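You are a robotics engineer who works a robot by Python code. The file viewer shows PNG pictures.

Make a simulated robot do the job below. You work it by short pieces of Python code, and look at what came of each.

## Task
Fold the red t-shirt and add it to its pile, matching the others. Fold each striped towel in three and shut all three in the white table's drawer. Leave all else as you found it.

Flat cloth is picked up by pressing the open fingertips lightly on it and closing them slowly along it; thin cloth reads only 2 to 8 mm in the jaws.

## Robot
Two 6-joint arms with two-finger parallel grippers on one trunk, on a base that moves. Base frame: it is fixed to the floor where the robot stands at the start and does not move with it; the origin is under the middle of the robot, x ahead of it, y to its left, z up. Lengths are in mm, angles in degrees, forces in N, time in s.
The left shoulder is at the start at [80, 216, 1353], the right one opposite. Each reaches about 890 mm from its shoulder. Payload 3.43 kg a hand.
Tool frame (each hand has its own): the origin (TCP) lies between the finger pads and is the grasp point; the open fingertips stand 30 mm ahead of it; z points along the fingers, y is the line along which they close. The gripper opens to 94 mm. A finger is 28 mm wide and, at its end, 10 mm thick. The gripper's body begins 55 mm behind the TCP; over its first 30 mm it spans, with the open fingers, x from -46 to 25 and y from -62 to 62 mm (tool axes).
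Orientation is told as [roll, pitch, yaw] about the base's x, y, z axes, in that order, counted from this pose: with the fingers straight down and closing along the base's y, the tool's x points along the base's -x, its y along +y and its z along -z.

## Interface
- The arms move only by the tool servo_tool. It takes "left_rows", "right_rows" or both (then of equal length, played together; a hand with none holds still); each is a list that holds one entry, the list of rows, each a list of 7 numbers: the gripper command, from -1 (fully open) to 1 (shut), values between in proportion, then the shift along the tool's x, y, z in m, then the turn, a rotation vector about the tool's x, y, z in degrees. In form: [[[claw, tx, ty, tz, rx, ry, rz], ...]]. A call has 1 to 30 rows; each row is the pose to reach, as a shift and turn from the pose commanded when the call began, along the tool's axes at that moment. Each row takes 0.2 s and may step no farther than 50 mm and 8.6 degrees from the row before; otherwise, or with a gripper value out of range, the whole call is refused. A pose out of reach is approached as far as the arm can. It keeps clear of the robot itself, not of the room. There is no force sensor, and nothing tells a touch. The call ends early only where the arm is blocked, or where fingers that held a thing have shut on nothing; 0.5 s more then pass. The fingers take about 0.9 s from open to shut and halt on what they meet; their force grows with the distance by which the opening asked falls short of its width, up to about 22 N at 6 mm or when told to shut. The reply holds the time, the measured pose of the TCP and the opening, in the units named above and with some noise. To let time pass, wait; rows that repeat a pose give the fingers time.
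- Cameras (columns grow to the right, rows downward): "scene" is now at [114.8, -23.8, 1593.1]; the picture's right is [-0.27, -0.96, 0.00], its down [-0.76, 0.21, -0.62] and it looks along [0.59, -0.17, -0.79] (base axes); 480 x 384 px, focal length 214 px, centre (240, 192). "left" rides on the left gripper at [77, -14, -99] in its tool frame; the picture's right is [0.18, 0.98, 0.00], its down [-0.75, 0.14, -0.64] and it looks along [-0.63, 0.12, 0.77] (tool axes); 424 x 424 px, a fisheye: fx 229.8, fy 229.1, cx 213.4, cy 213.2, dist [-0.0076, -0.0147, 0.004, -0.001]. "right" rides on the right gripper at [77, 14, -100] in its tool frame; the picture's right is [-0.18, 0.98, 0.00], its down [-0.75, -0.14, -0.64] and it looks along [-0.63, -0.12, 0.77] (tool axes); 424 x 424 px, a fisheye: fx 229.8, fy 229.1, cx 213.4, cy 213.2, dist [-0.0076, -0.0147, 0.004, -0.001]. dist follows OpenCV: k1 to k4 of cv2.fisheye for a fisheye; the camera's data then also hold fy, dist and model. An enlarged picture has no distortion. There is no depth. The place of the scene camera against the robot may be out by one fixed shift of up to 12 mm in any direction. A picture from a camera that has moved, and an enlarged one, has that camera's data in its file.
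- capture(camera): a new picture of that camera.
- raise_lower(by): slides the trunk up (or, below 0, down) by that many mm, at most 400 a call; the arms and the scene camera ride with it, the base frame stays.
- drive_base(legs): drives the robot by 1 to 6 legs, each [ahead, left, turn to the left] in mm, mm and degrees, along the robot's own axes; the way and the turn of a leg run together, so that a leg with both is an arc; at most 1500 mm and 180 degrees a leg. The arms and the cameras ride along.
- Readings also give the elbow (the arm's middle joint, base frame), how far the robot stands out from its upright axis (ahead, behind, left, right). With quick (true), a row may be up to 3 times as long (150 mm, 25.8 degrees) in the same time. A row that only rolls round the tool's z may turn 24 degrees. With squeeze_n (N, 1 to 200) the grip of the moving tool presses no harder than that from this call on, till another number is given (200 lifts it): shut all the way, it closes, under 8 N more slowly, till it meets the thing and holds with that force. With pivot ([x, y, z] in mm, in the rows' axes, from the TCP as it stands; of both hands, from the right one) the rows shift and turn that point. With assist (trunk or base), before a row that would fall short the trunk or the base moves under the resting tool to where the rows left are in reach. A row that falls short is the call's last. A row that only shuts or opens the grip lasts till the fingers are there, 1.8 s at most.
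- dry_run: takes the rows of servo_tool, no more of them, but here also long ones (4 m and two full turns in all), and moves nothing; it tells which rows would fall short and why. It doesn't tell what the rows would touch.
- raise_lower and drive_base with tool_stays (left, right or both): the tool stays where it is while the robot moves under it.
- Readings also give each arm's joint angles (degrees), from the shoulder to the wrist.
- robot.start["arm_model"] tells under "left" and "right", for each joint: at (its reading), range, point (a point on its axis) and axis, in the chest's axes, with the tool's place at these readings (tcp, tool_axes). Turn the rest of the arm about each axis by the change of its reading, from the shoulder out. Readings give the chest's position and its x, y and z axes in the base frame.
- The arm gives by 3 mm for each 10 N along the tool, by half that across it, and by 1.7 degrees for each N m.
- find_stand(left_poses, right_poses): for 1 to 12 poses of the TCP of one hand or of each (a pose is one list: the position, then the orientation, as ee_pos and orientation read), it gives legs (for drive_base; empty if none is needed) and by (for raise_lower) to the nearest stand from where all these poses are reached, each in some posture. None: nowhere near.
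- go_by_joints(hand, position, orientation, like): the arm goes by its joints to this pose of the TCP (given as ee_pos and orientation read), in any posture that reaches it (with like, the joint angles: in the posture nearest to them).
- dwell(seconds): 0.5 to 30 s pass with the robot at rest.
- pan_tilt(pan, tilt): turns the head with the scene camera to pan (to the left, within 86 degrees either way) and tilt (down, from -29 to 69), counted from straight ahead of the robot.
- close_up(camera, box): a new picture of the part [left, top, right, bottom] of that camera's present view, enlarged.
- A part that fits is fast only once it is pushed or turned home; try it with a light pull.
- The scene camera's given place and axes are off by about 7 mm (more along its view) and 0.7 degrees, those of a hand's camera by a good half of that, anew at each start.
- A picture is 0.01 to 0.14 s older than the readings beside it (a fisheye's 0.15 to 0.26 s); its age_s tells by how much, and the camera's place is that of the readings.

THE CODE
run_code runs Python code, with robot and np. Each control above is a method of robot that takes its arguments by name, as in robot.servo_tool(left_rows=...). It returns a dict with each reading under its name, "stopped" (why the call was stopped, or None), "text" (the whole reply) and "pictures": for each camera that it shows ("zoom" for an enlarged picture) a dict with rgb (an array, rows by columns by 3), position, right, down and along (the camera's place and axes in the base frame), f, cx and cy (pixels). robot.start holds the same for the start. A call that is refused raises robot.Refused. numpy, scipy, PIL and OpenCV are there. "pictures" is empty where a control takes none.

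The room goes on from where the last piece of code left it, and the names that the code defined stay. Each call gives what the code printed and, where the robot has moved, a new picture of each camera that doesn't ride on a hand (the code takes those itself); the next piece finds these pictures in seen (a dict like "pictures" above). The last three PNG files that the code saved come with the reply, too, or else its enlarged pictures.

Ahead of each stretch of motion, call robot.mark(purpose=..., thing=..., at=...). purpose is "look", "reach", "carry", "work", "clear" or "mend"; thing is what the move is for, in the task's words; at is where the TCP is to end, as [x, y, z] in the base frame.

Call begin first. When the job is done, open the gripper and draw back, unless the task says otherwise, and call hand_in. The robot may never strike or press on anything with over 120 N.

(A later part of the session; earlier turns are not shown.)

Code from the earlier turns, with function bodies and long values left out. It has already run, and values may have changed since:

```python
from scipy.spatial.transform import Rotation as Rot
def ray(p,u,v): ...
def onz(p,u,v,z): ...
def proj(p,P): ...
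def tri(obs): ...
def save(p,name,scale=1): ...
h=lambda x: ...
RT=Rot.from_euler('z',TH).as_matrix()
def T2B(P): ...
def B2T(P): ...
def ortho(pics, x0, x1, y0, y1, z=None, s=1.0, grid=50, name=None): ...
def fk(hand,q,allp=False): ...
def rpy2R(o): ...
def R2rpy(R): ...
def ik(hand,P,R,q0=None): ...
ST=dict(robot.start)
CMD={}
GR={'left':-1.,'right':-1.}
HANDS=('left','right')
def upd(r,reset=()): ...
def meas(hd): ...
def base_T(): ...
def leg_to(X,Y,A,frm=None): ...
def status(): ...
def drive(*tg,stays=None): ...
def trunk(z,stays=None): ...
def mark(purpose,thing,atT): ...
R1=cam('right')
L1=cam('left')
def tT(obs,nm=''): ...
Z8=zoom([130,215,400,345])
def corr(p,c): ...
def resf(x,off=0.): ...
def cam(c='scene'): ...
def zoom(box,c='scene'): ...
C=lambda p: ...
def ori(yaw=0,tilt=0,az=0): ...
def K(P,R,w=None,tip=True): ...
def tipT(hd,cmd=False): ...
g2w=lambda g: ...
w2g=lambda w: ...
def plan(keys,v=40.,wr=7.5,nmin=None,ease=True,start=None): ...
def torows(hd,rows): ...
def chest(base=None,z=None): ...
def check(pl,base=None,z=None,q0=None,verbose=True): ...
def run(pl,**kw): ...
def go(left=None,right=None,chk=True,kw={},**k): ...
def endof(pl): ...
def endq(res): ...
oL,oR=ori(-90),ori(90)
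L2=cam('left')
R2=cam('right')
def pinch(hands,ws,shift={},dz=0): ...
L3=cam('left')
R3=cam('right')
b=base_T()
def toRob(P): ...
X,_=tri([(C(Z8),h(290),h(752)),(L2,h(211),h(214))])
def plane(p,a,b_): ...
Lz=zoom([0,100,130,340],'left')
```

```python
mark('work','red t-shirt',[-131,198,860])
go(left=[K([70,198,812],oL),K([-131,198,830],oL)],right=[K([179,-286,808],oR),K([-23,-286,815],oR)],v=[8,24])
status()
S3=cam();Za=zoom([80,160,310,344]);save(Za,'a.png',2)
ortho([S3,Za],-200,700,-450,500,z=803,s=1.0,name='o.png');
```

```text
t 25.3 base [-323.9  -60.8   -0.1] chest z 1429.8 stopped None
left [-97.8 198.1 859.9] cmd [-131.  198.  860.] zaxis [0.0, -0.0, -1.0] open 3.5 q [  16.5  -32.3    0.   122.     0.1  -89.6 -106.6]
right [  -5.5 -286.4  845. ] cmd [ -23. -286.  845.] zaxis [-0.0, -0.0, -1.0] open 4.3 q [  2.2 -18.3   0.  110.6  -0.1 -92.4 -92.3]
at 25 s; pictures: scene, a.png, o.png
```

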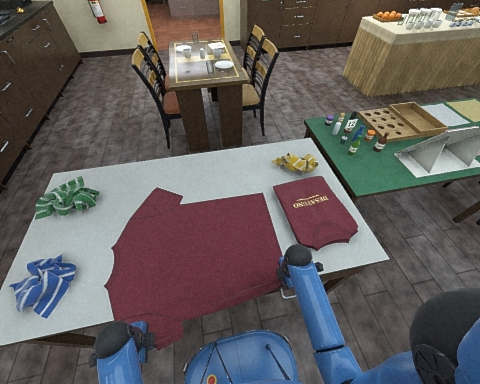

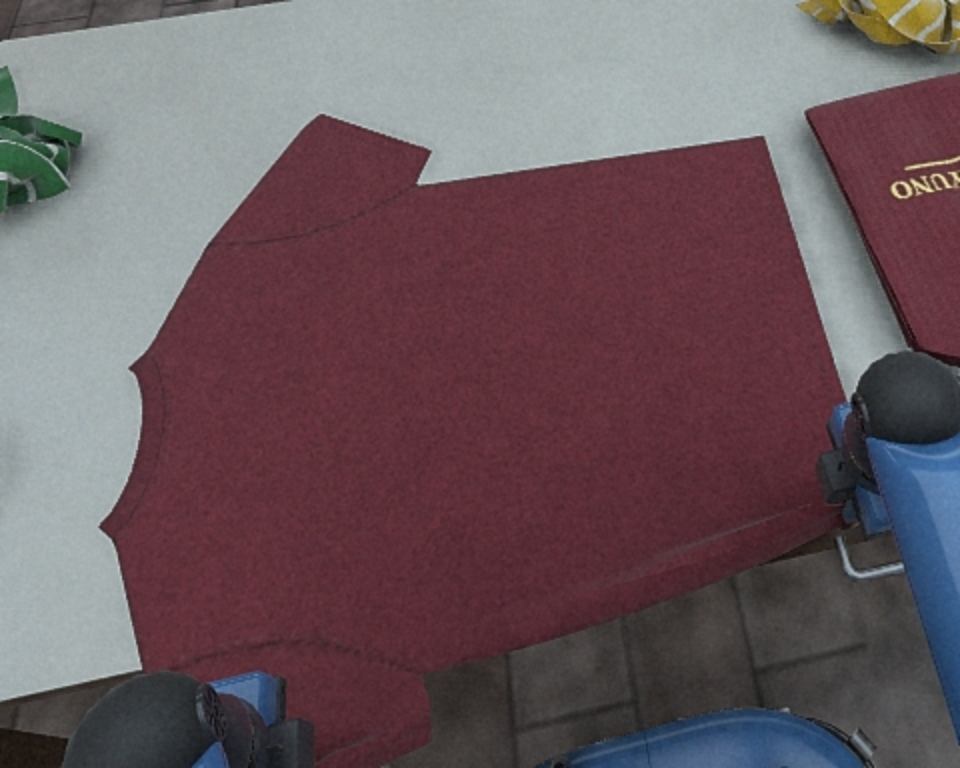

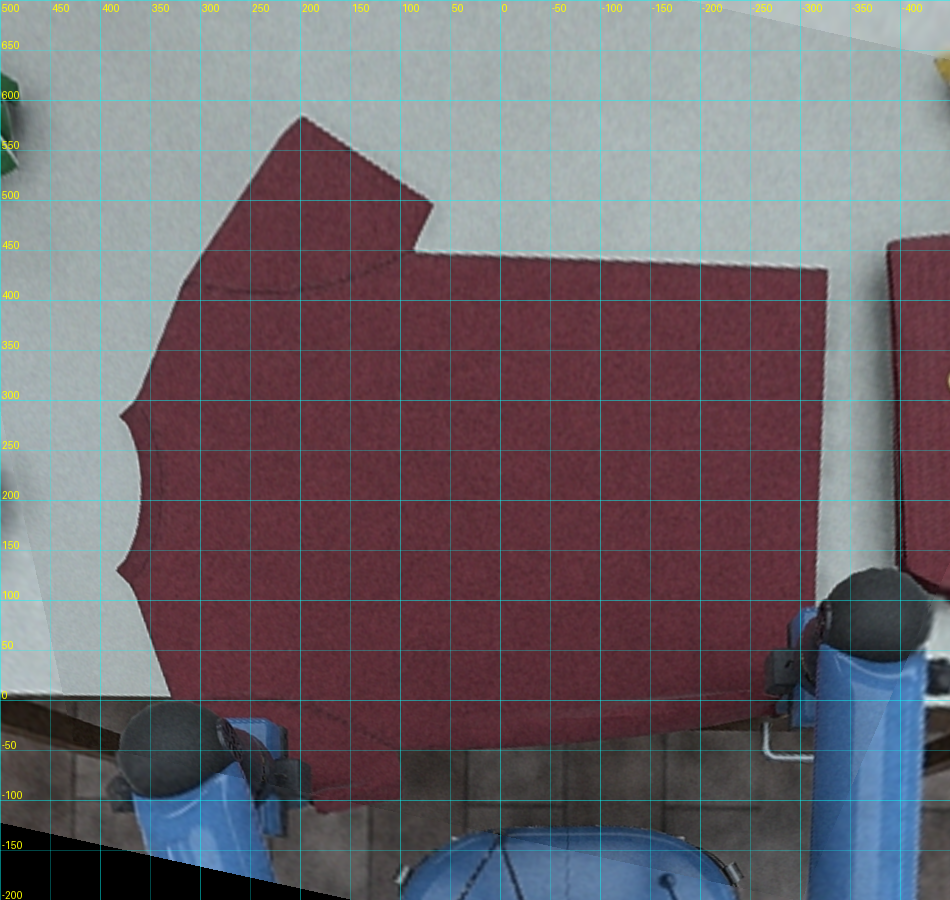

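```python
print(ST.keys())
r=robot.dry_run(left_rows=[[[1,0,0,0,0,0,0]]],right_rows=[[[1,0,0,0,0,0,0]]]);print(r)
for hd in HANDS:
    P,R=meas(hd)
    d=R.T@(RT@np.array([-1,0,0]))
    r=robot.dry_run(**{hd+'_rows':[[[1,*(d*s/1000),0,0,0] for s in (10,20,30,40)]]});print(r['text'])
L4=cam('left');R4=cam('right')
save(L4,'l.png',2);save(R4,'r.png',2)
```

```text
dict_keys(['stopped', 'text', 't', 'left_ee_pos', 'left_orientation', 'left_opening', 'left_joint angles', 'left_elbow', 'right_ee_pos', 'right_orientation', 'right_opening', 'right_joint angles', 'right_elbow', 'trunk travel left (down, up)', 'robot x, y, heading', 'stands out', 'chest position', 'chest axes', 'head pan, tilt', 'pictures', 'arm_model', "left joints allow a turn about the tool's z of", "right joints allow a turn about the tool's z of", 'left hand out of reach, approached as far as the arm can'])
{'stopped': None, 'text': 'every row is in reach', 'every row is in reach': '', 'pictures': {}}
left hand would fall short: row 1, 2, 3, 4 (row 1: the arm would meet the robot's body; short by 10.0 mm and 0.0 degrees; no clear posture reaches the last pose from here; it does with the base 100.0 mm ahead and 0.0 to the left; it does with the tool turned by [-5.0, 14.0, 0.0] degrees about the base axes; with assist the robot looks for a place from which the rows are in reach)
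every row is in reach
at 25 s; pictures: scene, l.png, r.png
```

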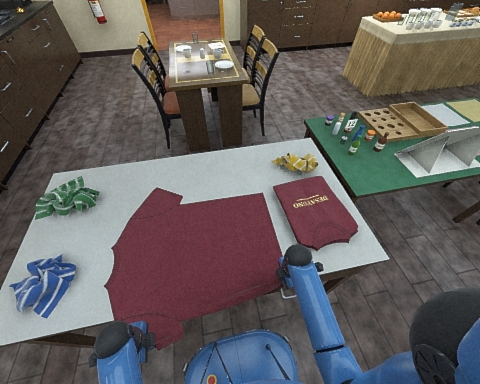

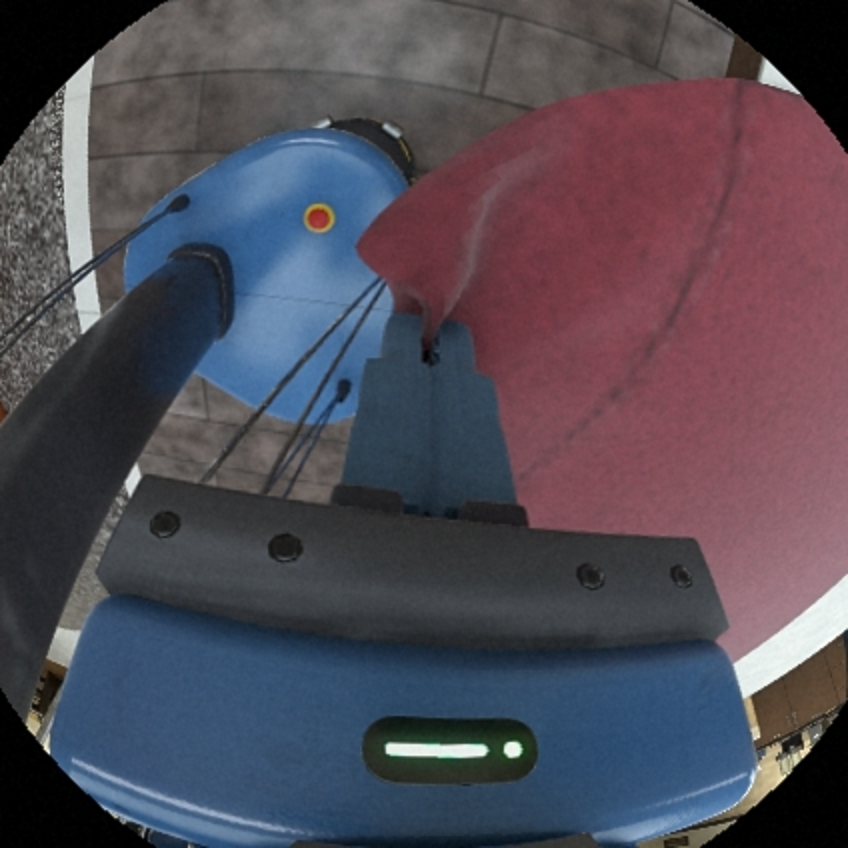

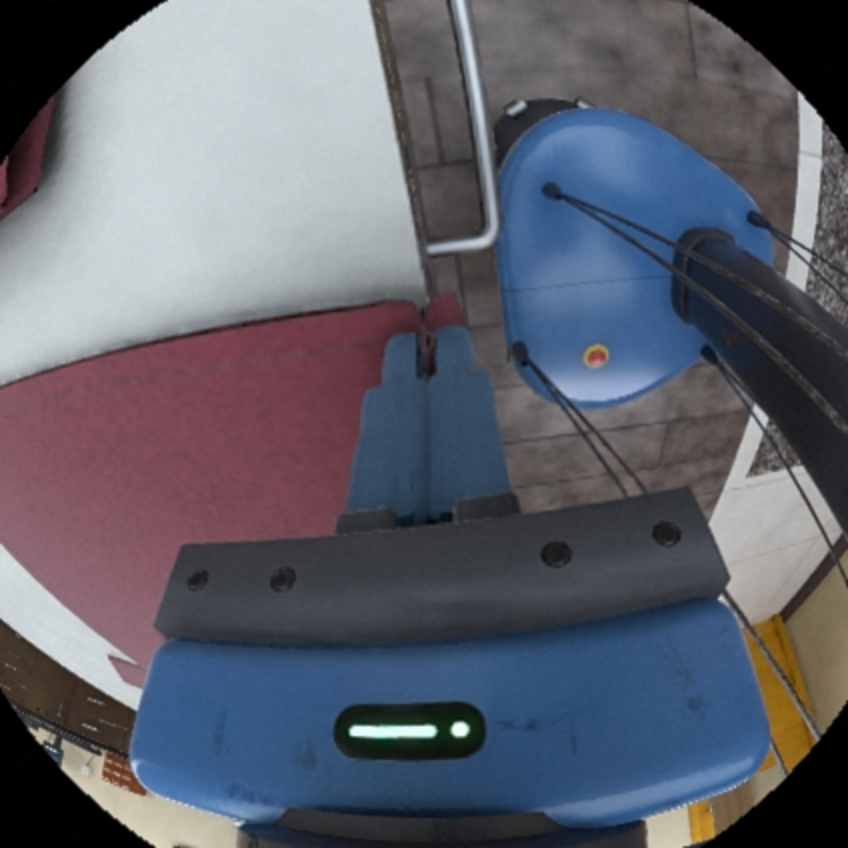

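```python
for hd in HANDS: CMD[hd]=meas(hd)
def dry(pl):
    n=len(next(iter(pl.values())));idx=list(range(n)) if n<=30 else sorted(set(np.linspace(0,n-1,30).round().astype(int)))
    r=robot.dry_run(**{hd+'_rows':[torows(hd,[rows[i] for i in idx])] for hd,rows in pl.items()})
    return r['text']
def run(pl,**kw):
    n=len(next(iter(pl.values())));i=0;nch=int(np.ceil(n/30));sz=int(np.ceil(n/nch))
    while i<n:
        a={hd+'_rows':[torows(hd,rows[i:i+sz])] for hd,rows in pl.items()}
        r=robot.servo_tool(**a,**kw);upd(r);ST['text']=r['text']
        for hd,rows in pl.items():
            p,rr,g=rows[min(i+sz,n)-1];CMD[hd]=(p,rr);GR[hd]=g
        if r['stopped'] or 'out of reach' in r['text'] or 'short' in r['text']:
            print('STOPPED',r['stopped']);print(r['text'])
            for hd in pl: CMD[hd]=meas(hd)
            return False
        i+=sz
    return True
def go(left=None,right=None,kw={},test=False,**k):
    keys={hd:x for hd,x in(('left',left),('right',right)) if x is not None}
    pl=plan(keys,**k);t=dry(pl)
    if test or 'every row is in reach' not in t:
        print(t);check(pl)
        if test: return pl
        raise Exception('not run')
    return run(pl,**kw)
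mark('work','red t-shirt',[230,192,850])
go(left=[K([-50,198,898],ori(-90,10)),K([65,196,945],ori(-90,12)),K([160,194,893],ori(-90,8,180)),K([219,192,823],ori(-90,22,180))],
   right=[K([12,-287,835],ori(90,5)),K([48,-288,848],oR),K([75,-289,838],ori(90,14,180)),K([93,-290,821],ori(90,26,180))],v=22)
status()
L4=cam('left');R4=cam('right');Za=zoom([80,160,310,344]);save(Za,'a.png',2)
save(L4,'l.png',2);save(R4,'r.png',2)
```

```text
left hand would fall short: row 1, 2 (row 1: the arm would meet the robot's body; short by 10.0 mm and 1.0 degrees; another posture of the arm reaches the last pose; with assist the robot looks for a place from which the rows are in reach)
left 21 rows, max err 0.0 bad [] qmin [   3.8  -32.7   27.8   -1.5 -112.  -106.6] qmax [ 16.5  41.9 133.5   2.6 -90.1 -93.7] maxstep 16
right 21 rows, max err 0.0 bad [] qmin [   1.8  -18.9   71.8   -0.8 -112.5  -92.4] qmax [  2.5  14.6 114.2   0.2 -90.8 -91.8] maxstep 5
Traceback (most recent call last):
  File "code22", line 29, in <module>
    go(left=[K([-50,198,898],ori(-90,10)),K([65,196,945],ori(-90,12)),K([160,194,893],ori(-90,8,180)),K([219,192,823],ori(-90,22,180))],
    ~~^^^^^^^^^^^^^^^^^^^^^^^^^^^^^^^^^^^^^^^^^^^^^^^^^^^^^^^^^^^^^^^^^^^^^^^^^^^^^^^^^^^^^^^^^^^^^^^^^^^^^^^^^^^^^^^^^^^^^^^^^^^^^^^^^^
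  File "code22", line 26, in go
    raise Exception('not run')
Exception: not run
at 25 s; pictures: scene
```

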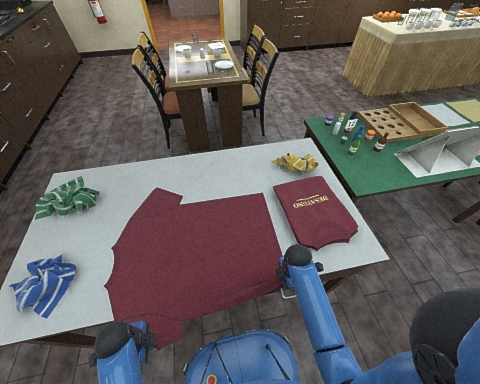

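```python
go(left=[K([-45,198,885],ori(-90,0)),K([65,196,945],ori(-90,10)),K([160,194,893],ori(-90,8,180)),K([219,192,823],ori(-90,22,180))],
   right=[K([12,-287,833],ori(90,0)),K([48,-288,848],oR),K([75,-289,838],ori(90,14,180)),K([93,-290,821],ori(90,26,180))],v=22)
status()
L4=cam('left');R4=cam('right');Za=zoom([80,160,310,344]);save(Za,'a.png',2)
save(L4,'l.png',2);save(R4,'r.png',2)
```

```text
t 30.1 base [-323.9  -60.8   -0.1] chest z 1429.8 stopped None
left [230.8 191.3 850.2] cmd [230.2 192.  850.8] zaxis [-0.38, -0.0, -0.93] open 3.5 q [  3.7  41.9   0.   28.   -1.4 -91.9 -93.5]
right [ 106.3 -290.2  848. ] cmd [ 106.2 -290.   848. ] zaxis [-0.43, 0.0, -0.9] open 4.2 q [   1.9   14.2    0.    72.6   -0.6 -112.5  -91.7]
at 30 s; pictures: scene, a.png, l.png, r.png
```

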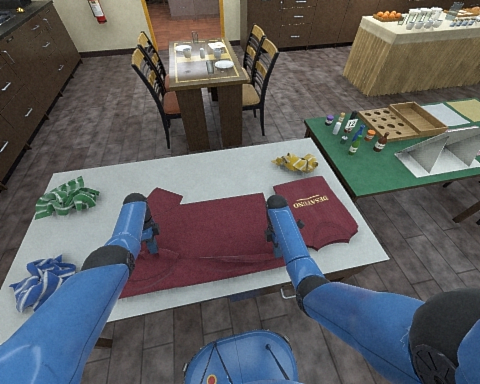

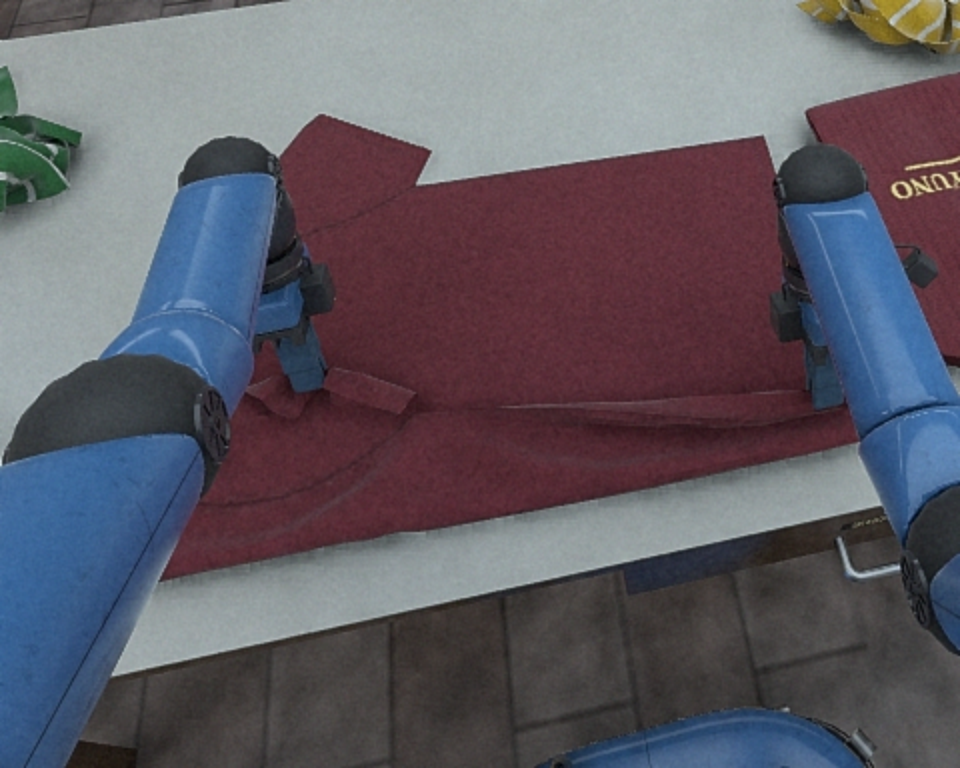

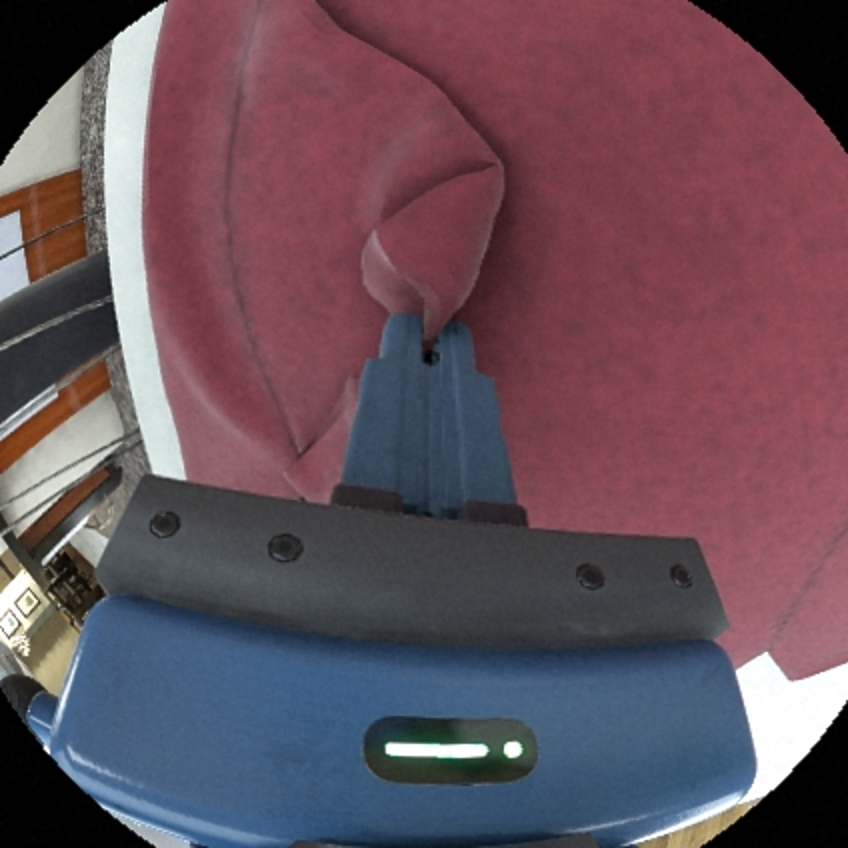

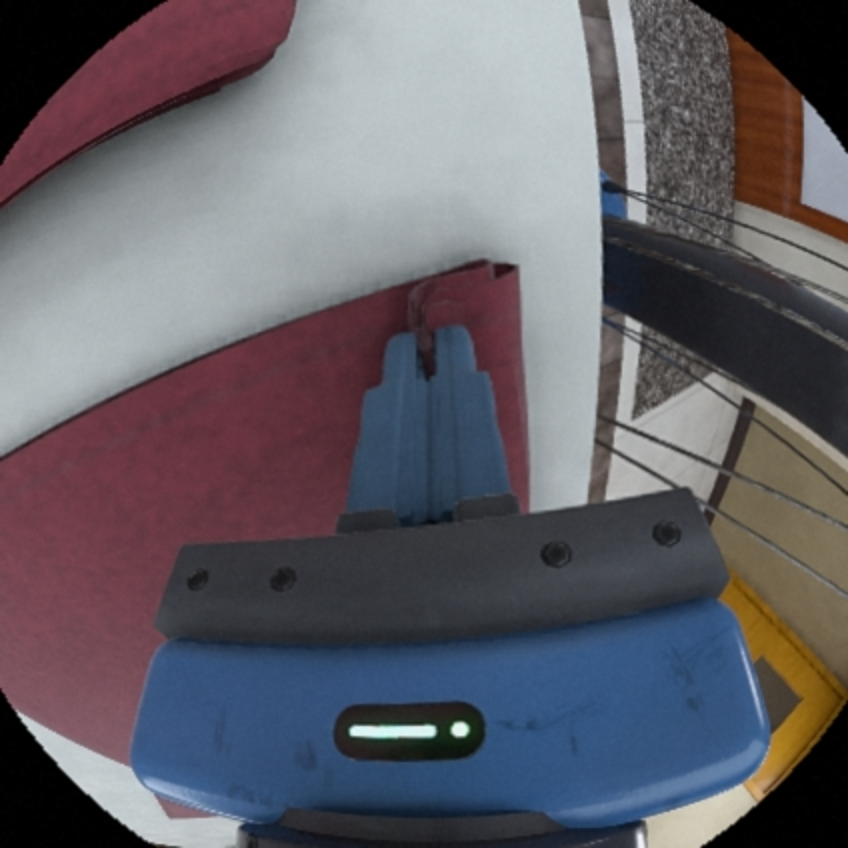

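```python
ortho([Za],-50,650,-450,450,z=806,s=1.2,name='o.png');ortho([R4],-30,300,-420,-200,z=806,s=2.5,name='r.png');ortho([L4],-30,330,100,420,z=806,s=2.5,name='l.png');
```

```text
at 30 s; pictures: o.png, r.png, l.png
```

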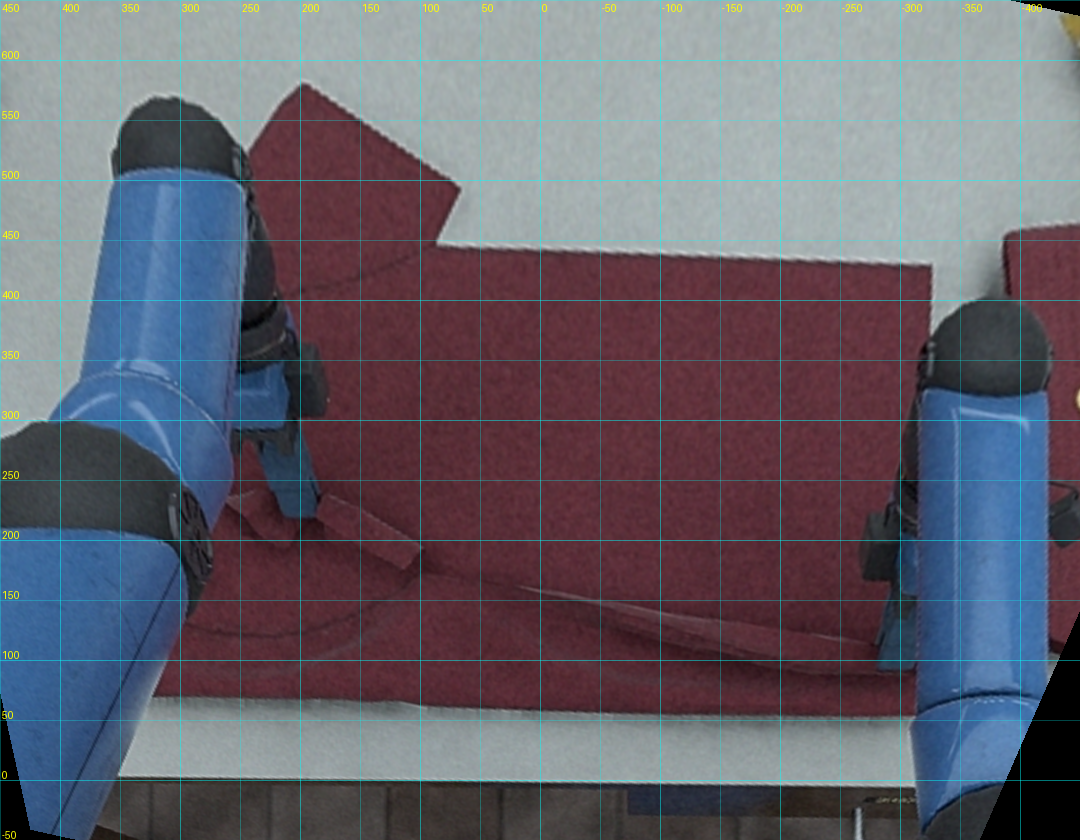

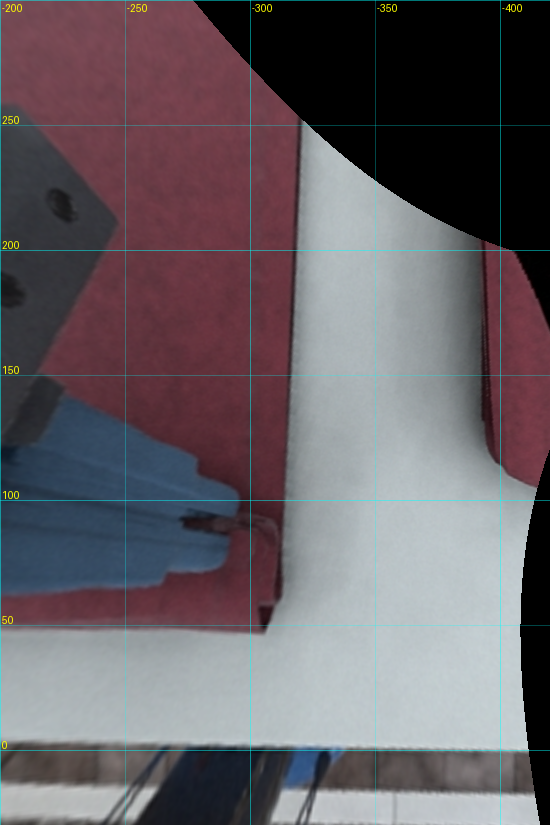

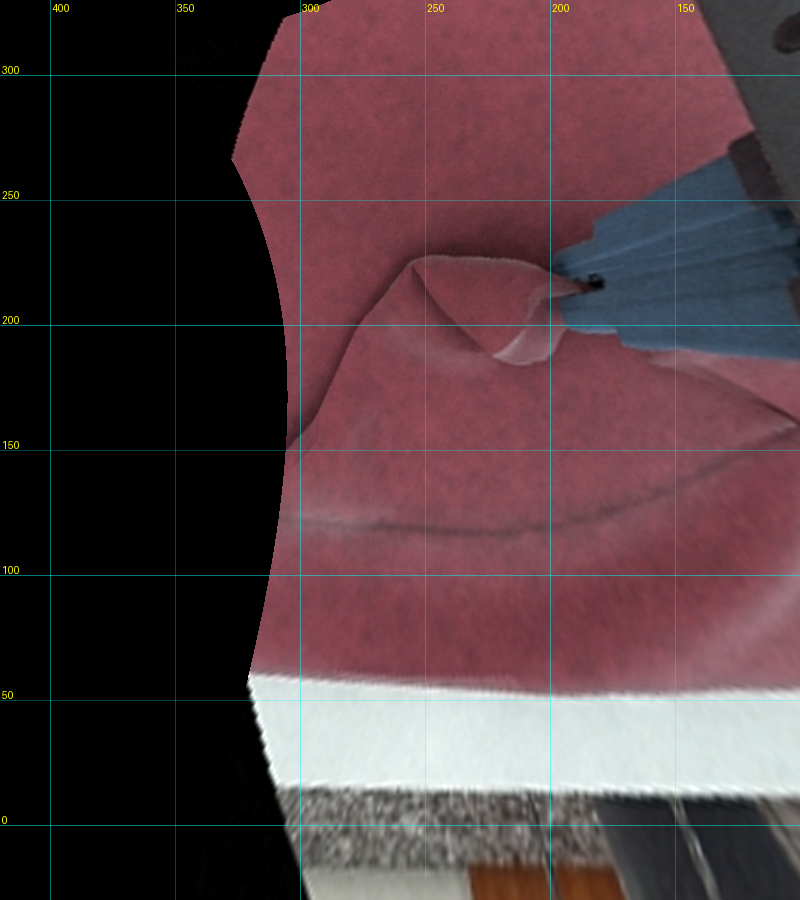

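```python
mark('clear','red t-shirt',[250,192,850])
go(left=[K([221,192,823],ori(-90,22,180),34)],right=[K([96,-290,821],ori(90,26,180),34)],nmin=3,ease=False)
status()
L4=cam('left');R4=cam('right');Za=zoom([80,160,310,344]);save(Za,'a.png',2)
save(L4,'l.png',2);save(R4,'r.png',2)
```

```text
t 32.1 base [-323.8  -60.7   -0.1] chest z 1429.8 stopped None
left [232.8 191.2 850.1] cmd [232.2 192.  850.8] zaxis [-0.38, 0.0, -0.93] open 34.6 q [  3.7  43.1   0.   25.6  -1.4 -90.7 -93.4]
right [ 109.3 -290.6  848.2] cmd [ 109.2 -290.   848. ] zaxis [-0.44, 0.0, -0.9] open 34.2 q [   2.    15.     0.    71.4   -0.6 -112.4  -91.8]
at 32 s; pictures: scene, a.png, l.png, r.png
```

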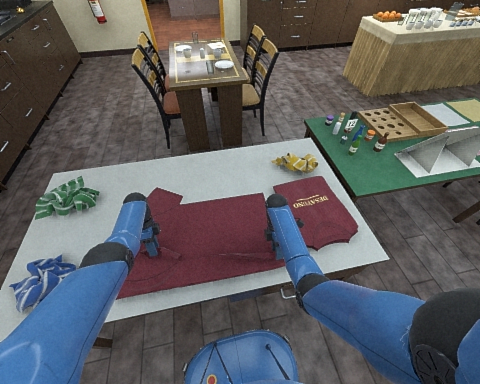

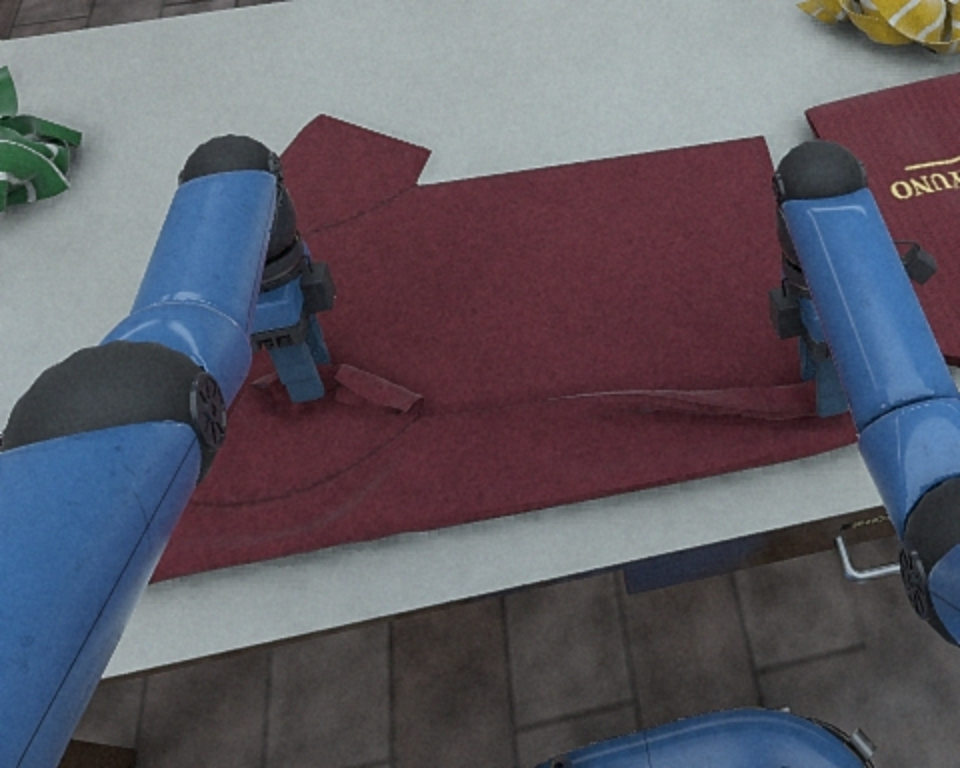

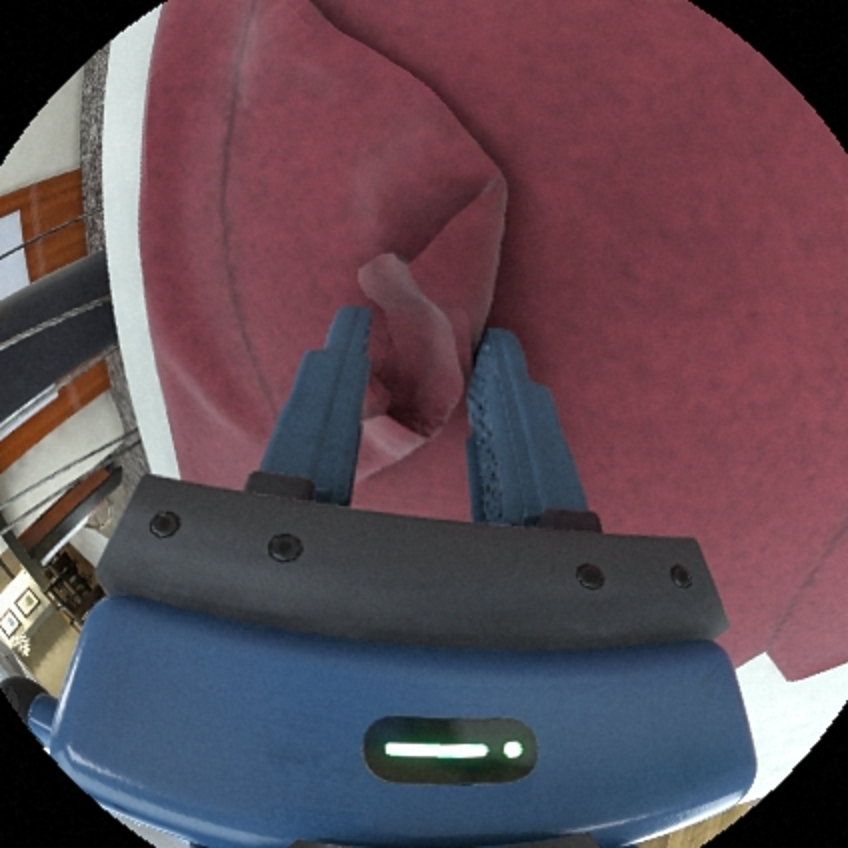

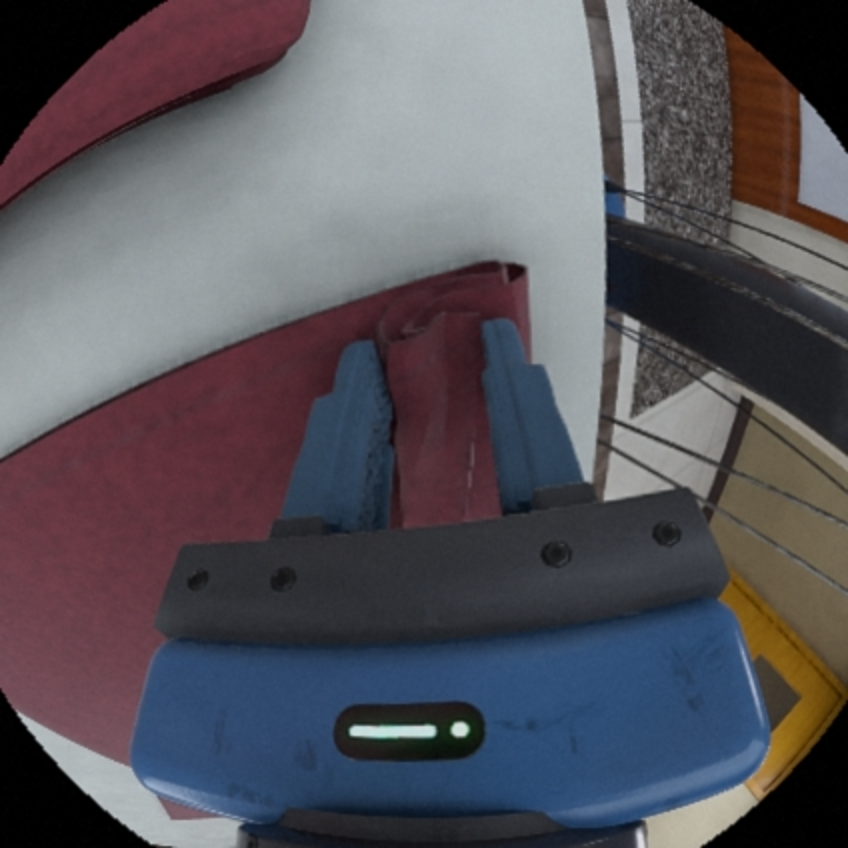

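```python
mark('work','red t-shirt',[295,192,860])
go(left=[K([221,192,819],ori(-90,8,180),50),K([235,192,813],oL),K([285,192,813],oL),K([305,192,835],ori(-90,10))],
   right=[K([97,-290,820],ori(90,10,180),50),K([110,-290,814],oR),K([180,-290,813],oR),K([205,-290,835],oR)],v=16)
status()
L4=cam('left');R4=cam('right');Za=zoom([80,160,310,344]);save(Za,'a.png',2)
save(L4,'l.png',2);save(R4,'r.png',2)
```

```text
t 34.9 base [-323.8  -60.7   -0.1] chest z 1429.8 stopped None
left [300.5 191.2 863.7] cmd [299.8 192.  864.5] zaxis [0.17, -0.0, -0.99] open 50.2 q [  4.1  27.2   0.   58.9   0.8 -76.5 -94.1]
right [ 205.3 -290.6  865.3] cmd [ 205. -290.  865.] zaxis [0.0, 0.0, -1.0] open 50.2 q [  1.9  15.2   0.   78.    0.1 -93.1 -91.6]
at 35 s; pictures: scene, a.png, l.png, r.png
```

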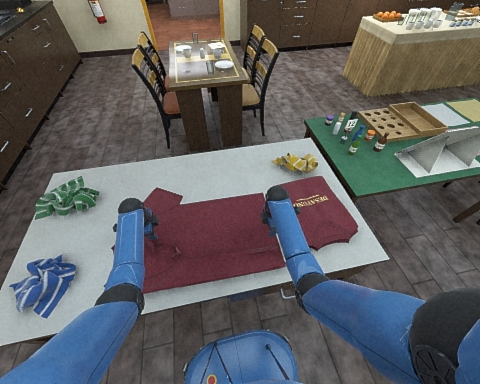

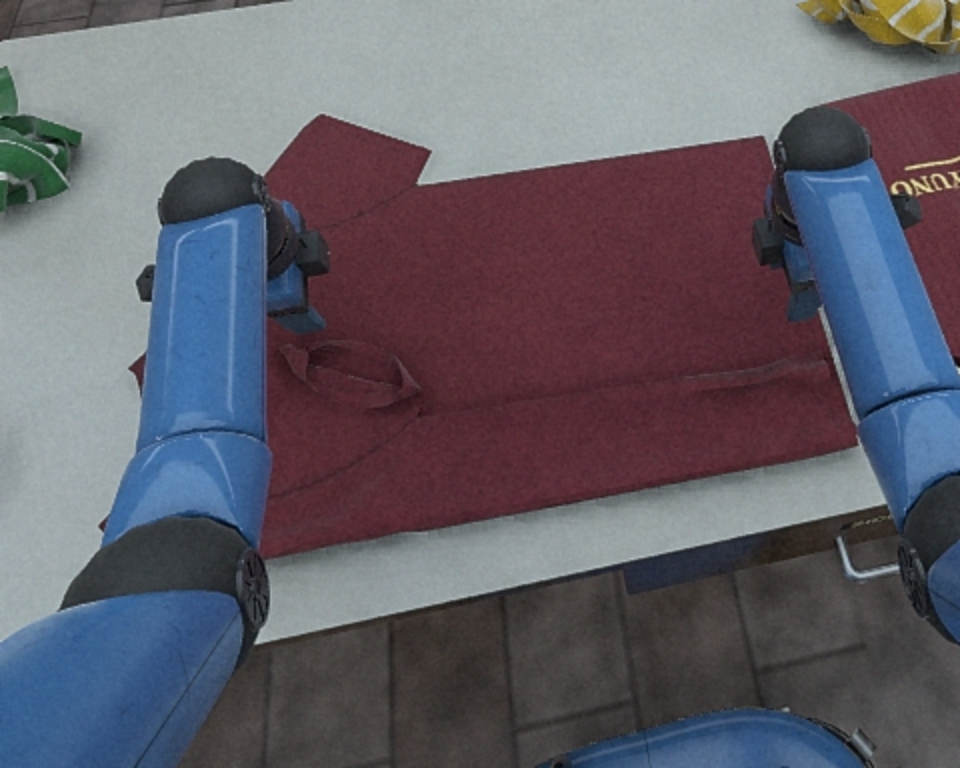

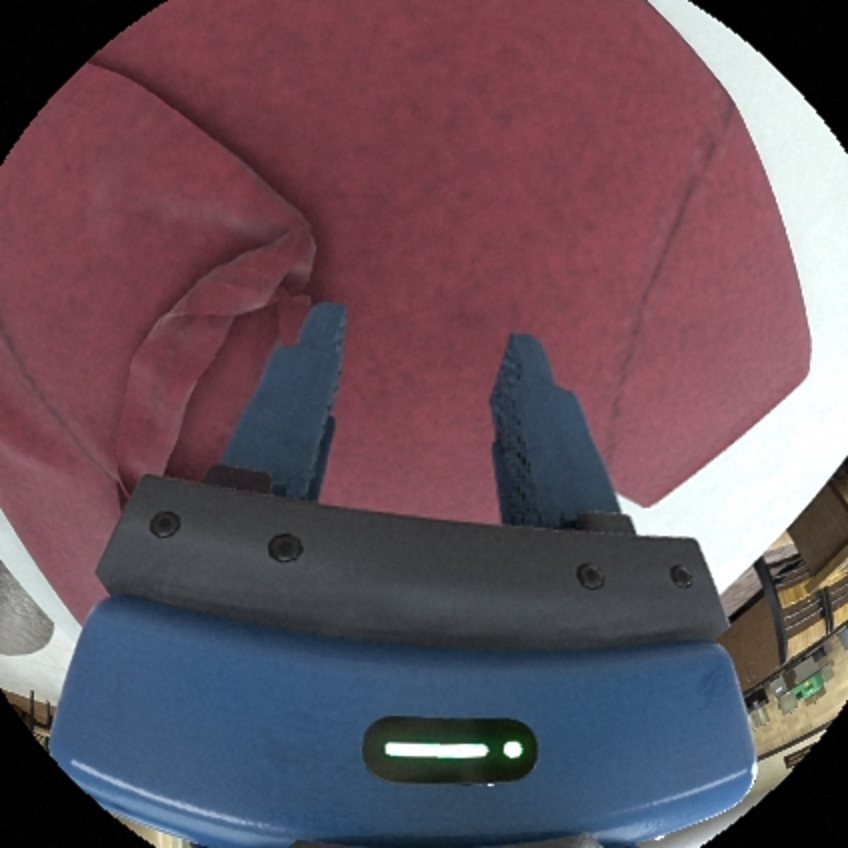

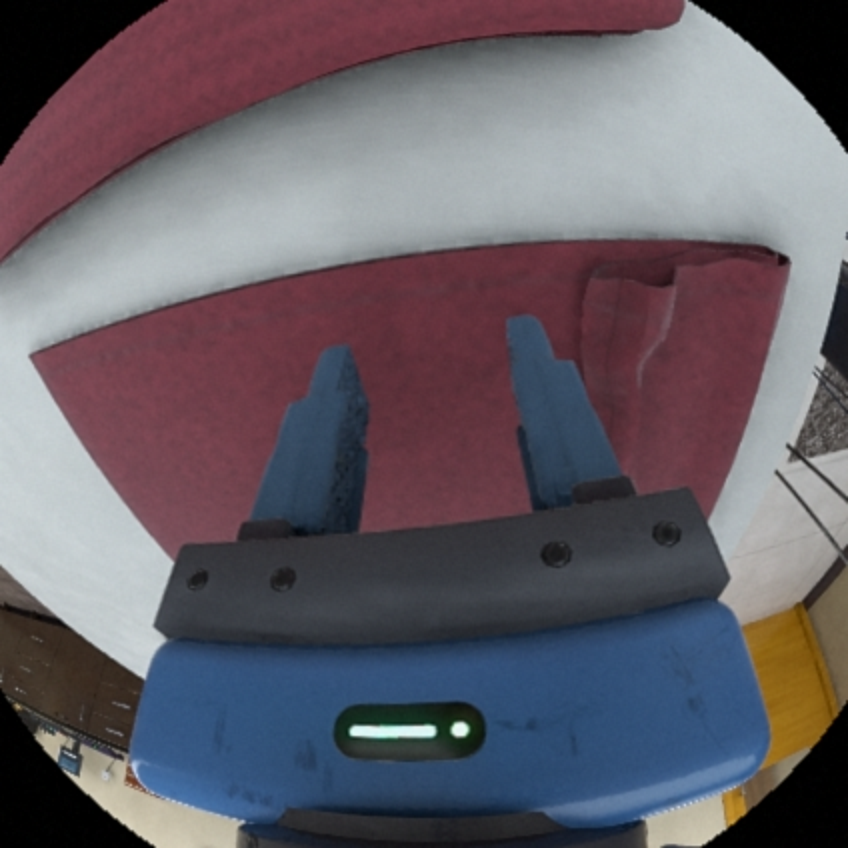

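```python
Lz=zoom([30,80,200,260],'left');save(Lz,'l.png',2)
Zb=zoom([135,228,195,276]);save(Zb,'a.png',2)
ortho([Za,Zb],50,400,20,350,z=810,s=2.5,name='o.png');
```

```text
at 35 s; pictures: l.png, a.png, o.png
```

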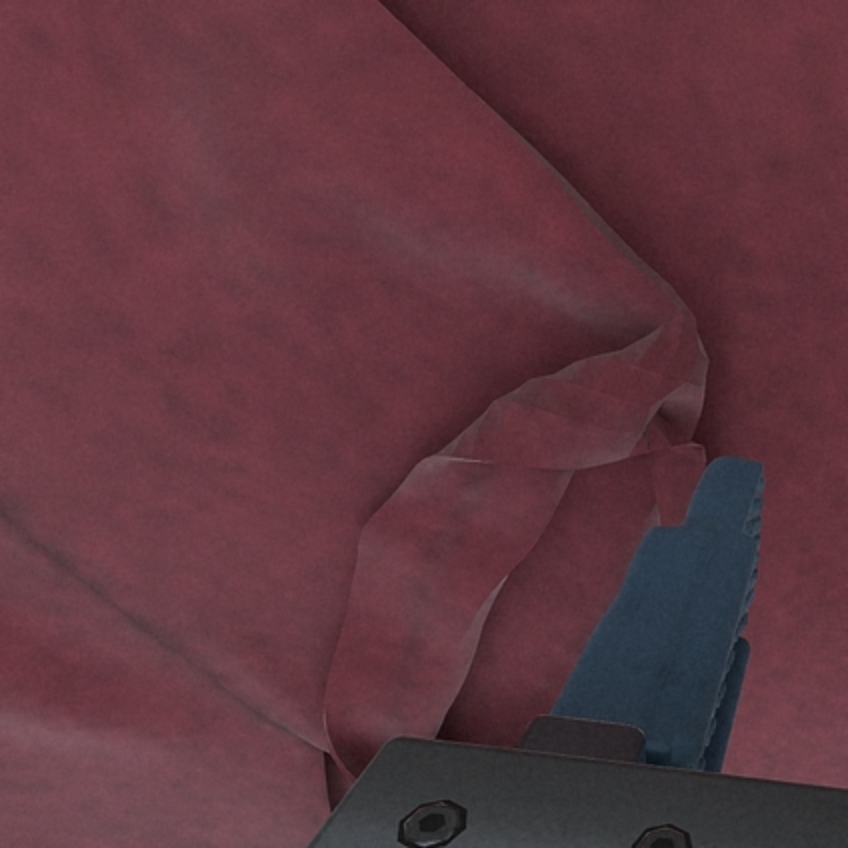

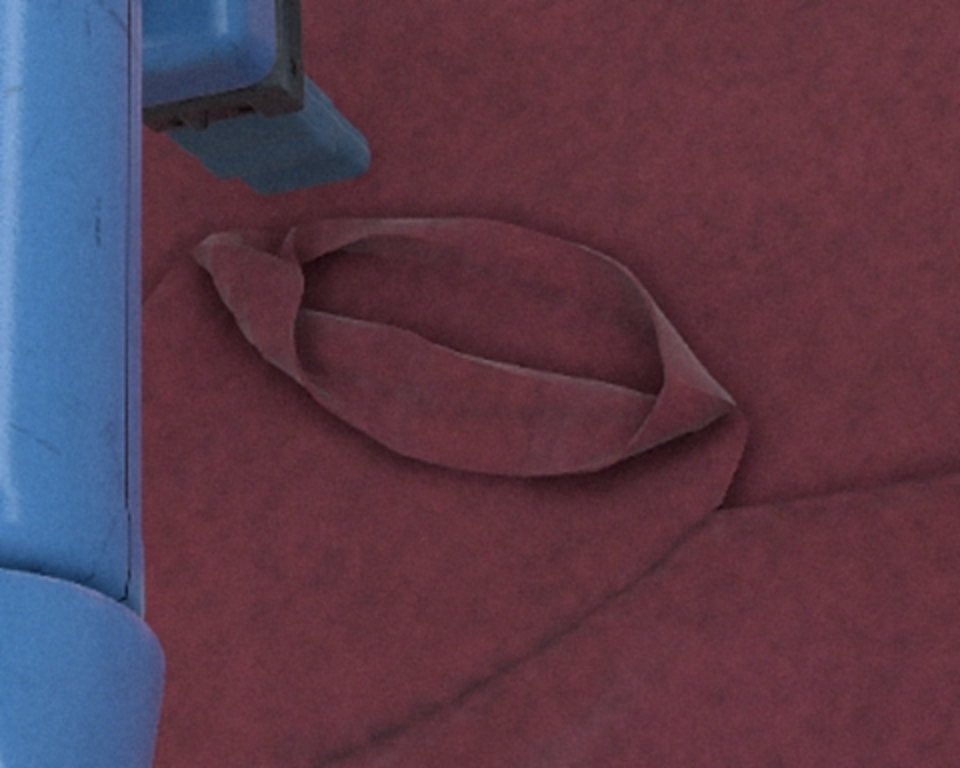

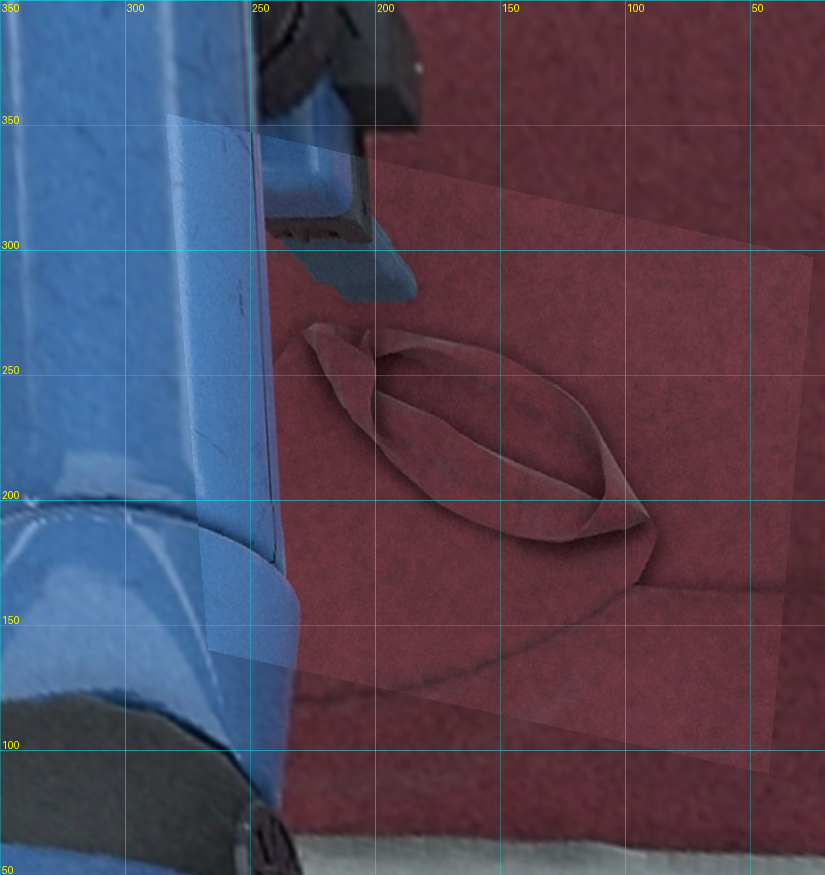

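```python
def rotY(a,R): return RT@Rot.from_euler('y',-a,degrees=True).as_matrix()@RT.T@R   # fingers swing toward +X by a
def rotX(a,R): return RT@Rot.from_euler('x',a,degrees=True).as_matrix()@RT.T@R    # fingers swing toward +Y by a
gL=ori(-35,22,-35);gR=ori(0,0)
st={'left':K([560,178,812],gL,54),'right':K([417,-295,812],gR,54)}
pf=plan({'left':[K([560,178,806],gL,0),K([480,180,920],rotY(10,gL)),K([339,183,995],rotY(20,gL)),K([200,186,925],rotY(28,gL)),K([131,188,825],rotY(28,gL))],
        'right':[K([417,-295,803],gR,0),K([385,-294,860],rotY(12,gR)),K([321,-292,890],rotY(25,gR)),K([262,-290,862],rotY(38,gR)),K([233,-289,822],rotY(44,gR))]},start=st)
for z in(1260,1290,1320,1350):
    print(z);check(pf,base=(-195,-50,0),z=z)
```

```text
1260
left 17 rows, max err 21.6 bad [11, 12, 13, 14] qmin [   6.   -41.2   49.4   14.6 -112.9  -82.1] qmax [ 42.1  45.6 147.   40.8 -75.4 -34.4] maxstep 15
right 17 rows, max err 0.0 bad [] qmin [   3.2  -25.9   78.2    0.  -113.    -7.4] qmax [  7.2  31.  138.1   5.5 -66.2  -3.2] maxstep 8
1290
left 17 rows, max err 3.2 bad [12] qmin [   6.   -41.3   42.7   15.  -107.2  -85.8] qmax [ 42.1  46.3 147.   41.9 -71.3 -36.4] maxstep 17
right 17 rows, max err 0.0 bad [] qmin [   3.2  -26.8   74.3    0.  -108.1   -8.1] qmax [  7.2  30.1 133.9   5.8 -60.3  -3.2] maxstep 8
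1320
left 17 rows, max err 0.0 bad [] qmin [   6.   -40.9   33.    15.2 -101.6  -89.5] qmax [ 42.1  48.5 143.3  43.2 -64.9 -38.3] maxstep 18
right 17 rows, max err 0.0 bad [] qmin [   3.2  -27.3   69.7    0.  -103.2   -8.8] qmax [  7.2  29.6 129.4   6.1 -54.8  -3.2] maxstep 8
1350
left 17 rows, max err 2.2 bad [0] qmin [  5.9 -40.   12.5  15.5 -96.3 -93.3] qmax [ 42.1  55.7 139.2  44.8 -51.7 -39.9] maxstep 31
right 17 rows, max err 0.0 bad [] qmin [  3.2 -27.2  64.3   0.  -98.2  -9.5] qmax [  7.2  29.6 124.8   6.6 -49.5  -3.2] maxstep 9
at 35 s; pictures: none, as the robot has not moved
```

```python
mark('work','red t-shirt',[278,122,838])
o30=ori(-30)
go(left=[K([230,190,850],ori(-60),44),K([174,180,830],o30,44),K([176,179,809],o30),K([200,166,808],o30),K([275,122,808],o30),K([300,130,850],ori(-32,8,-35))],v=[40,40,15,15,18,25])
mark('reach','red t-shirt',[430,143,985])
go(left=[K([425,143,955],gL,54)],right=[K([285,-330,955],gR,54)])
status()
Za=zoom([80,160,310,344]);save(Za,'a.png',2);Zb=zoom([135,228,195,276]);save(Zb,'b.png',2)
```

```text
t 42.7 base [-323.9  -60.7   -0.1] chest z 1429.8 stopped None
left [416.6 148.9 981.7] cmd [415.8 149.4 982.8] zaxis [0.31, -0.22, -0.93] open 53.8 q [  3.6  45.    0.   46.6  14.1 -74.6 -40.4]
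right [ 285.  -330.9  985.1] cmd [ 285. -330.  985.] zaxis [0.0, 0.0, -1.0] open 53.3 q [   5.9   30.8    0.    75.3    0.  -106.1   -5.5]
at 43 s; pictures: scene, a.png, b.png
```

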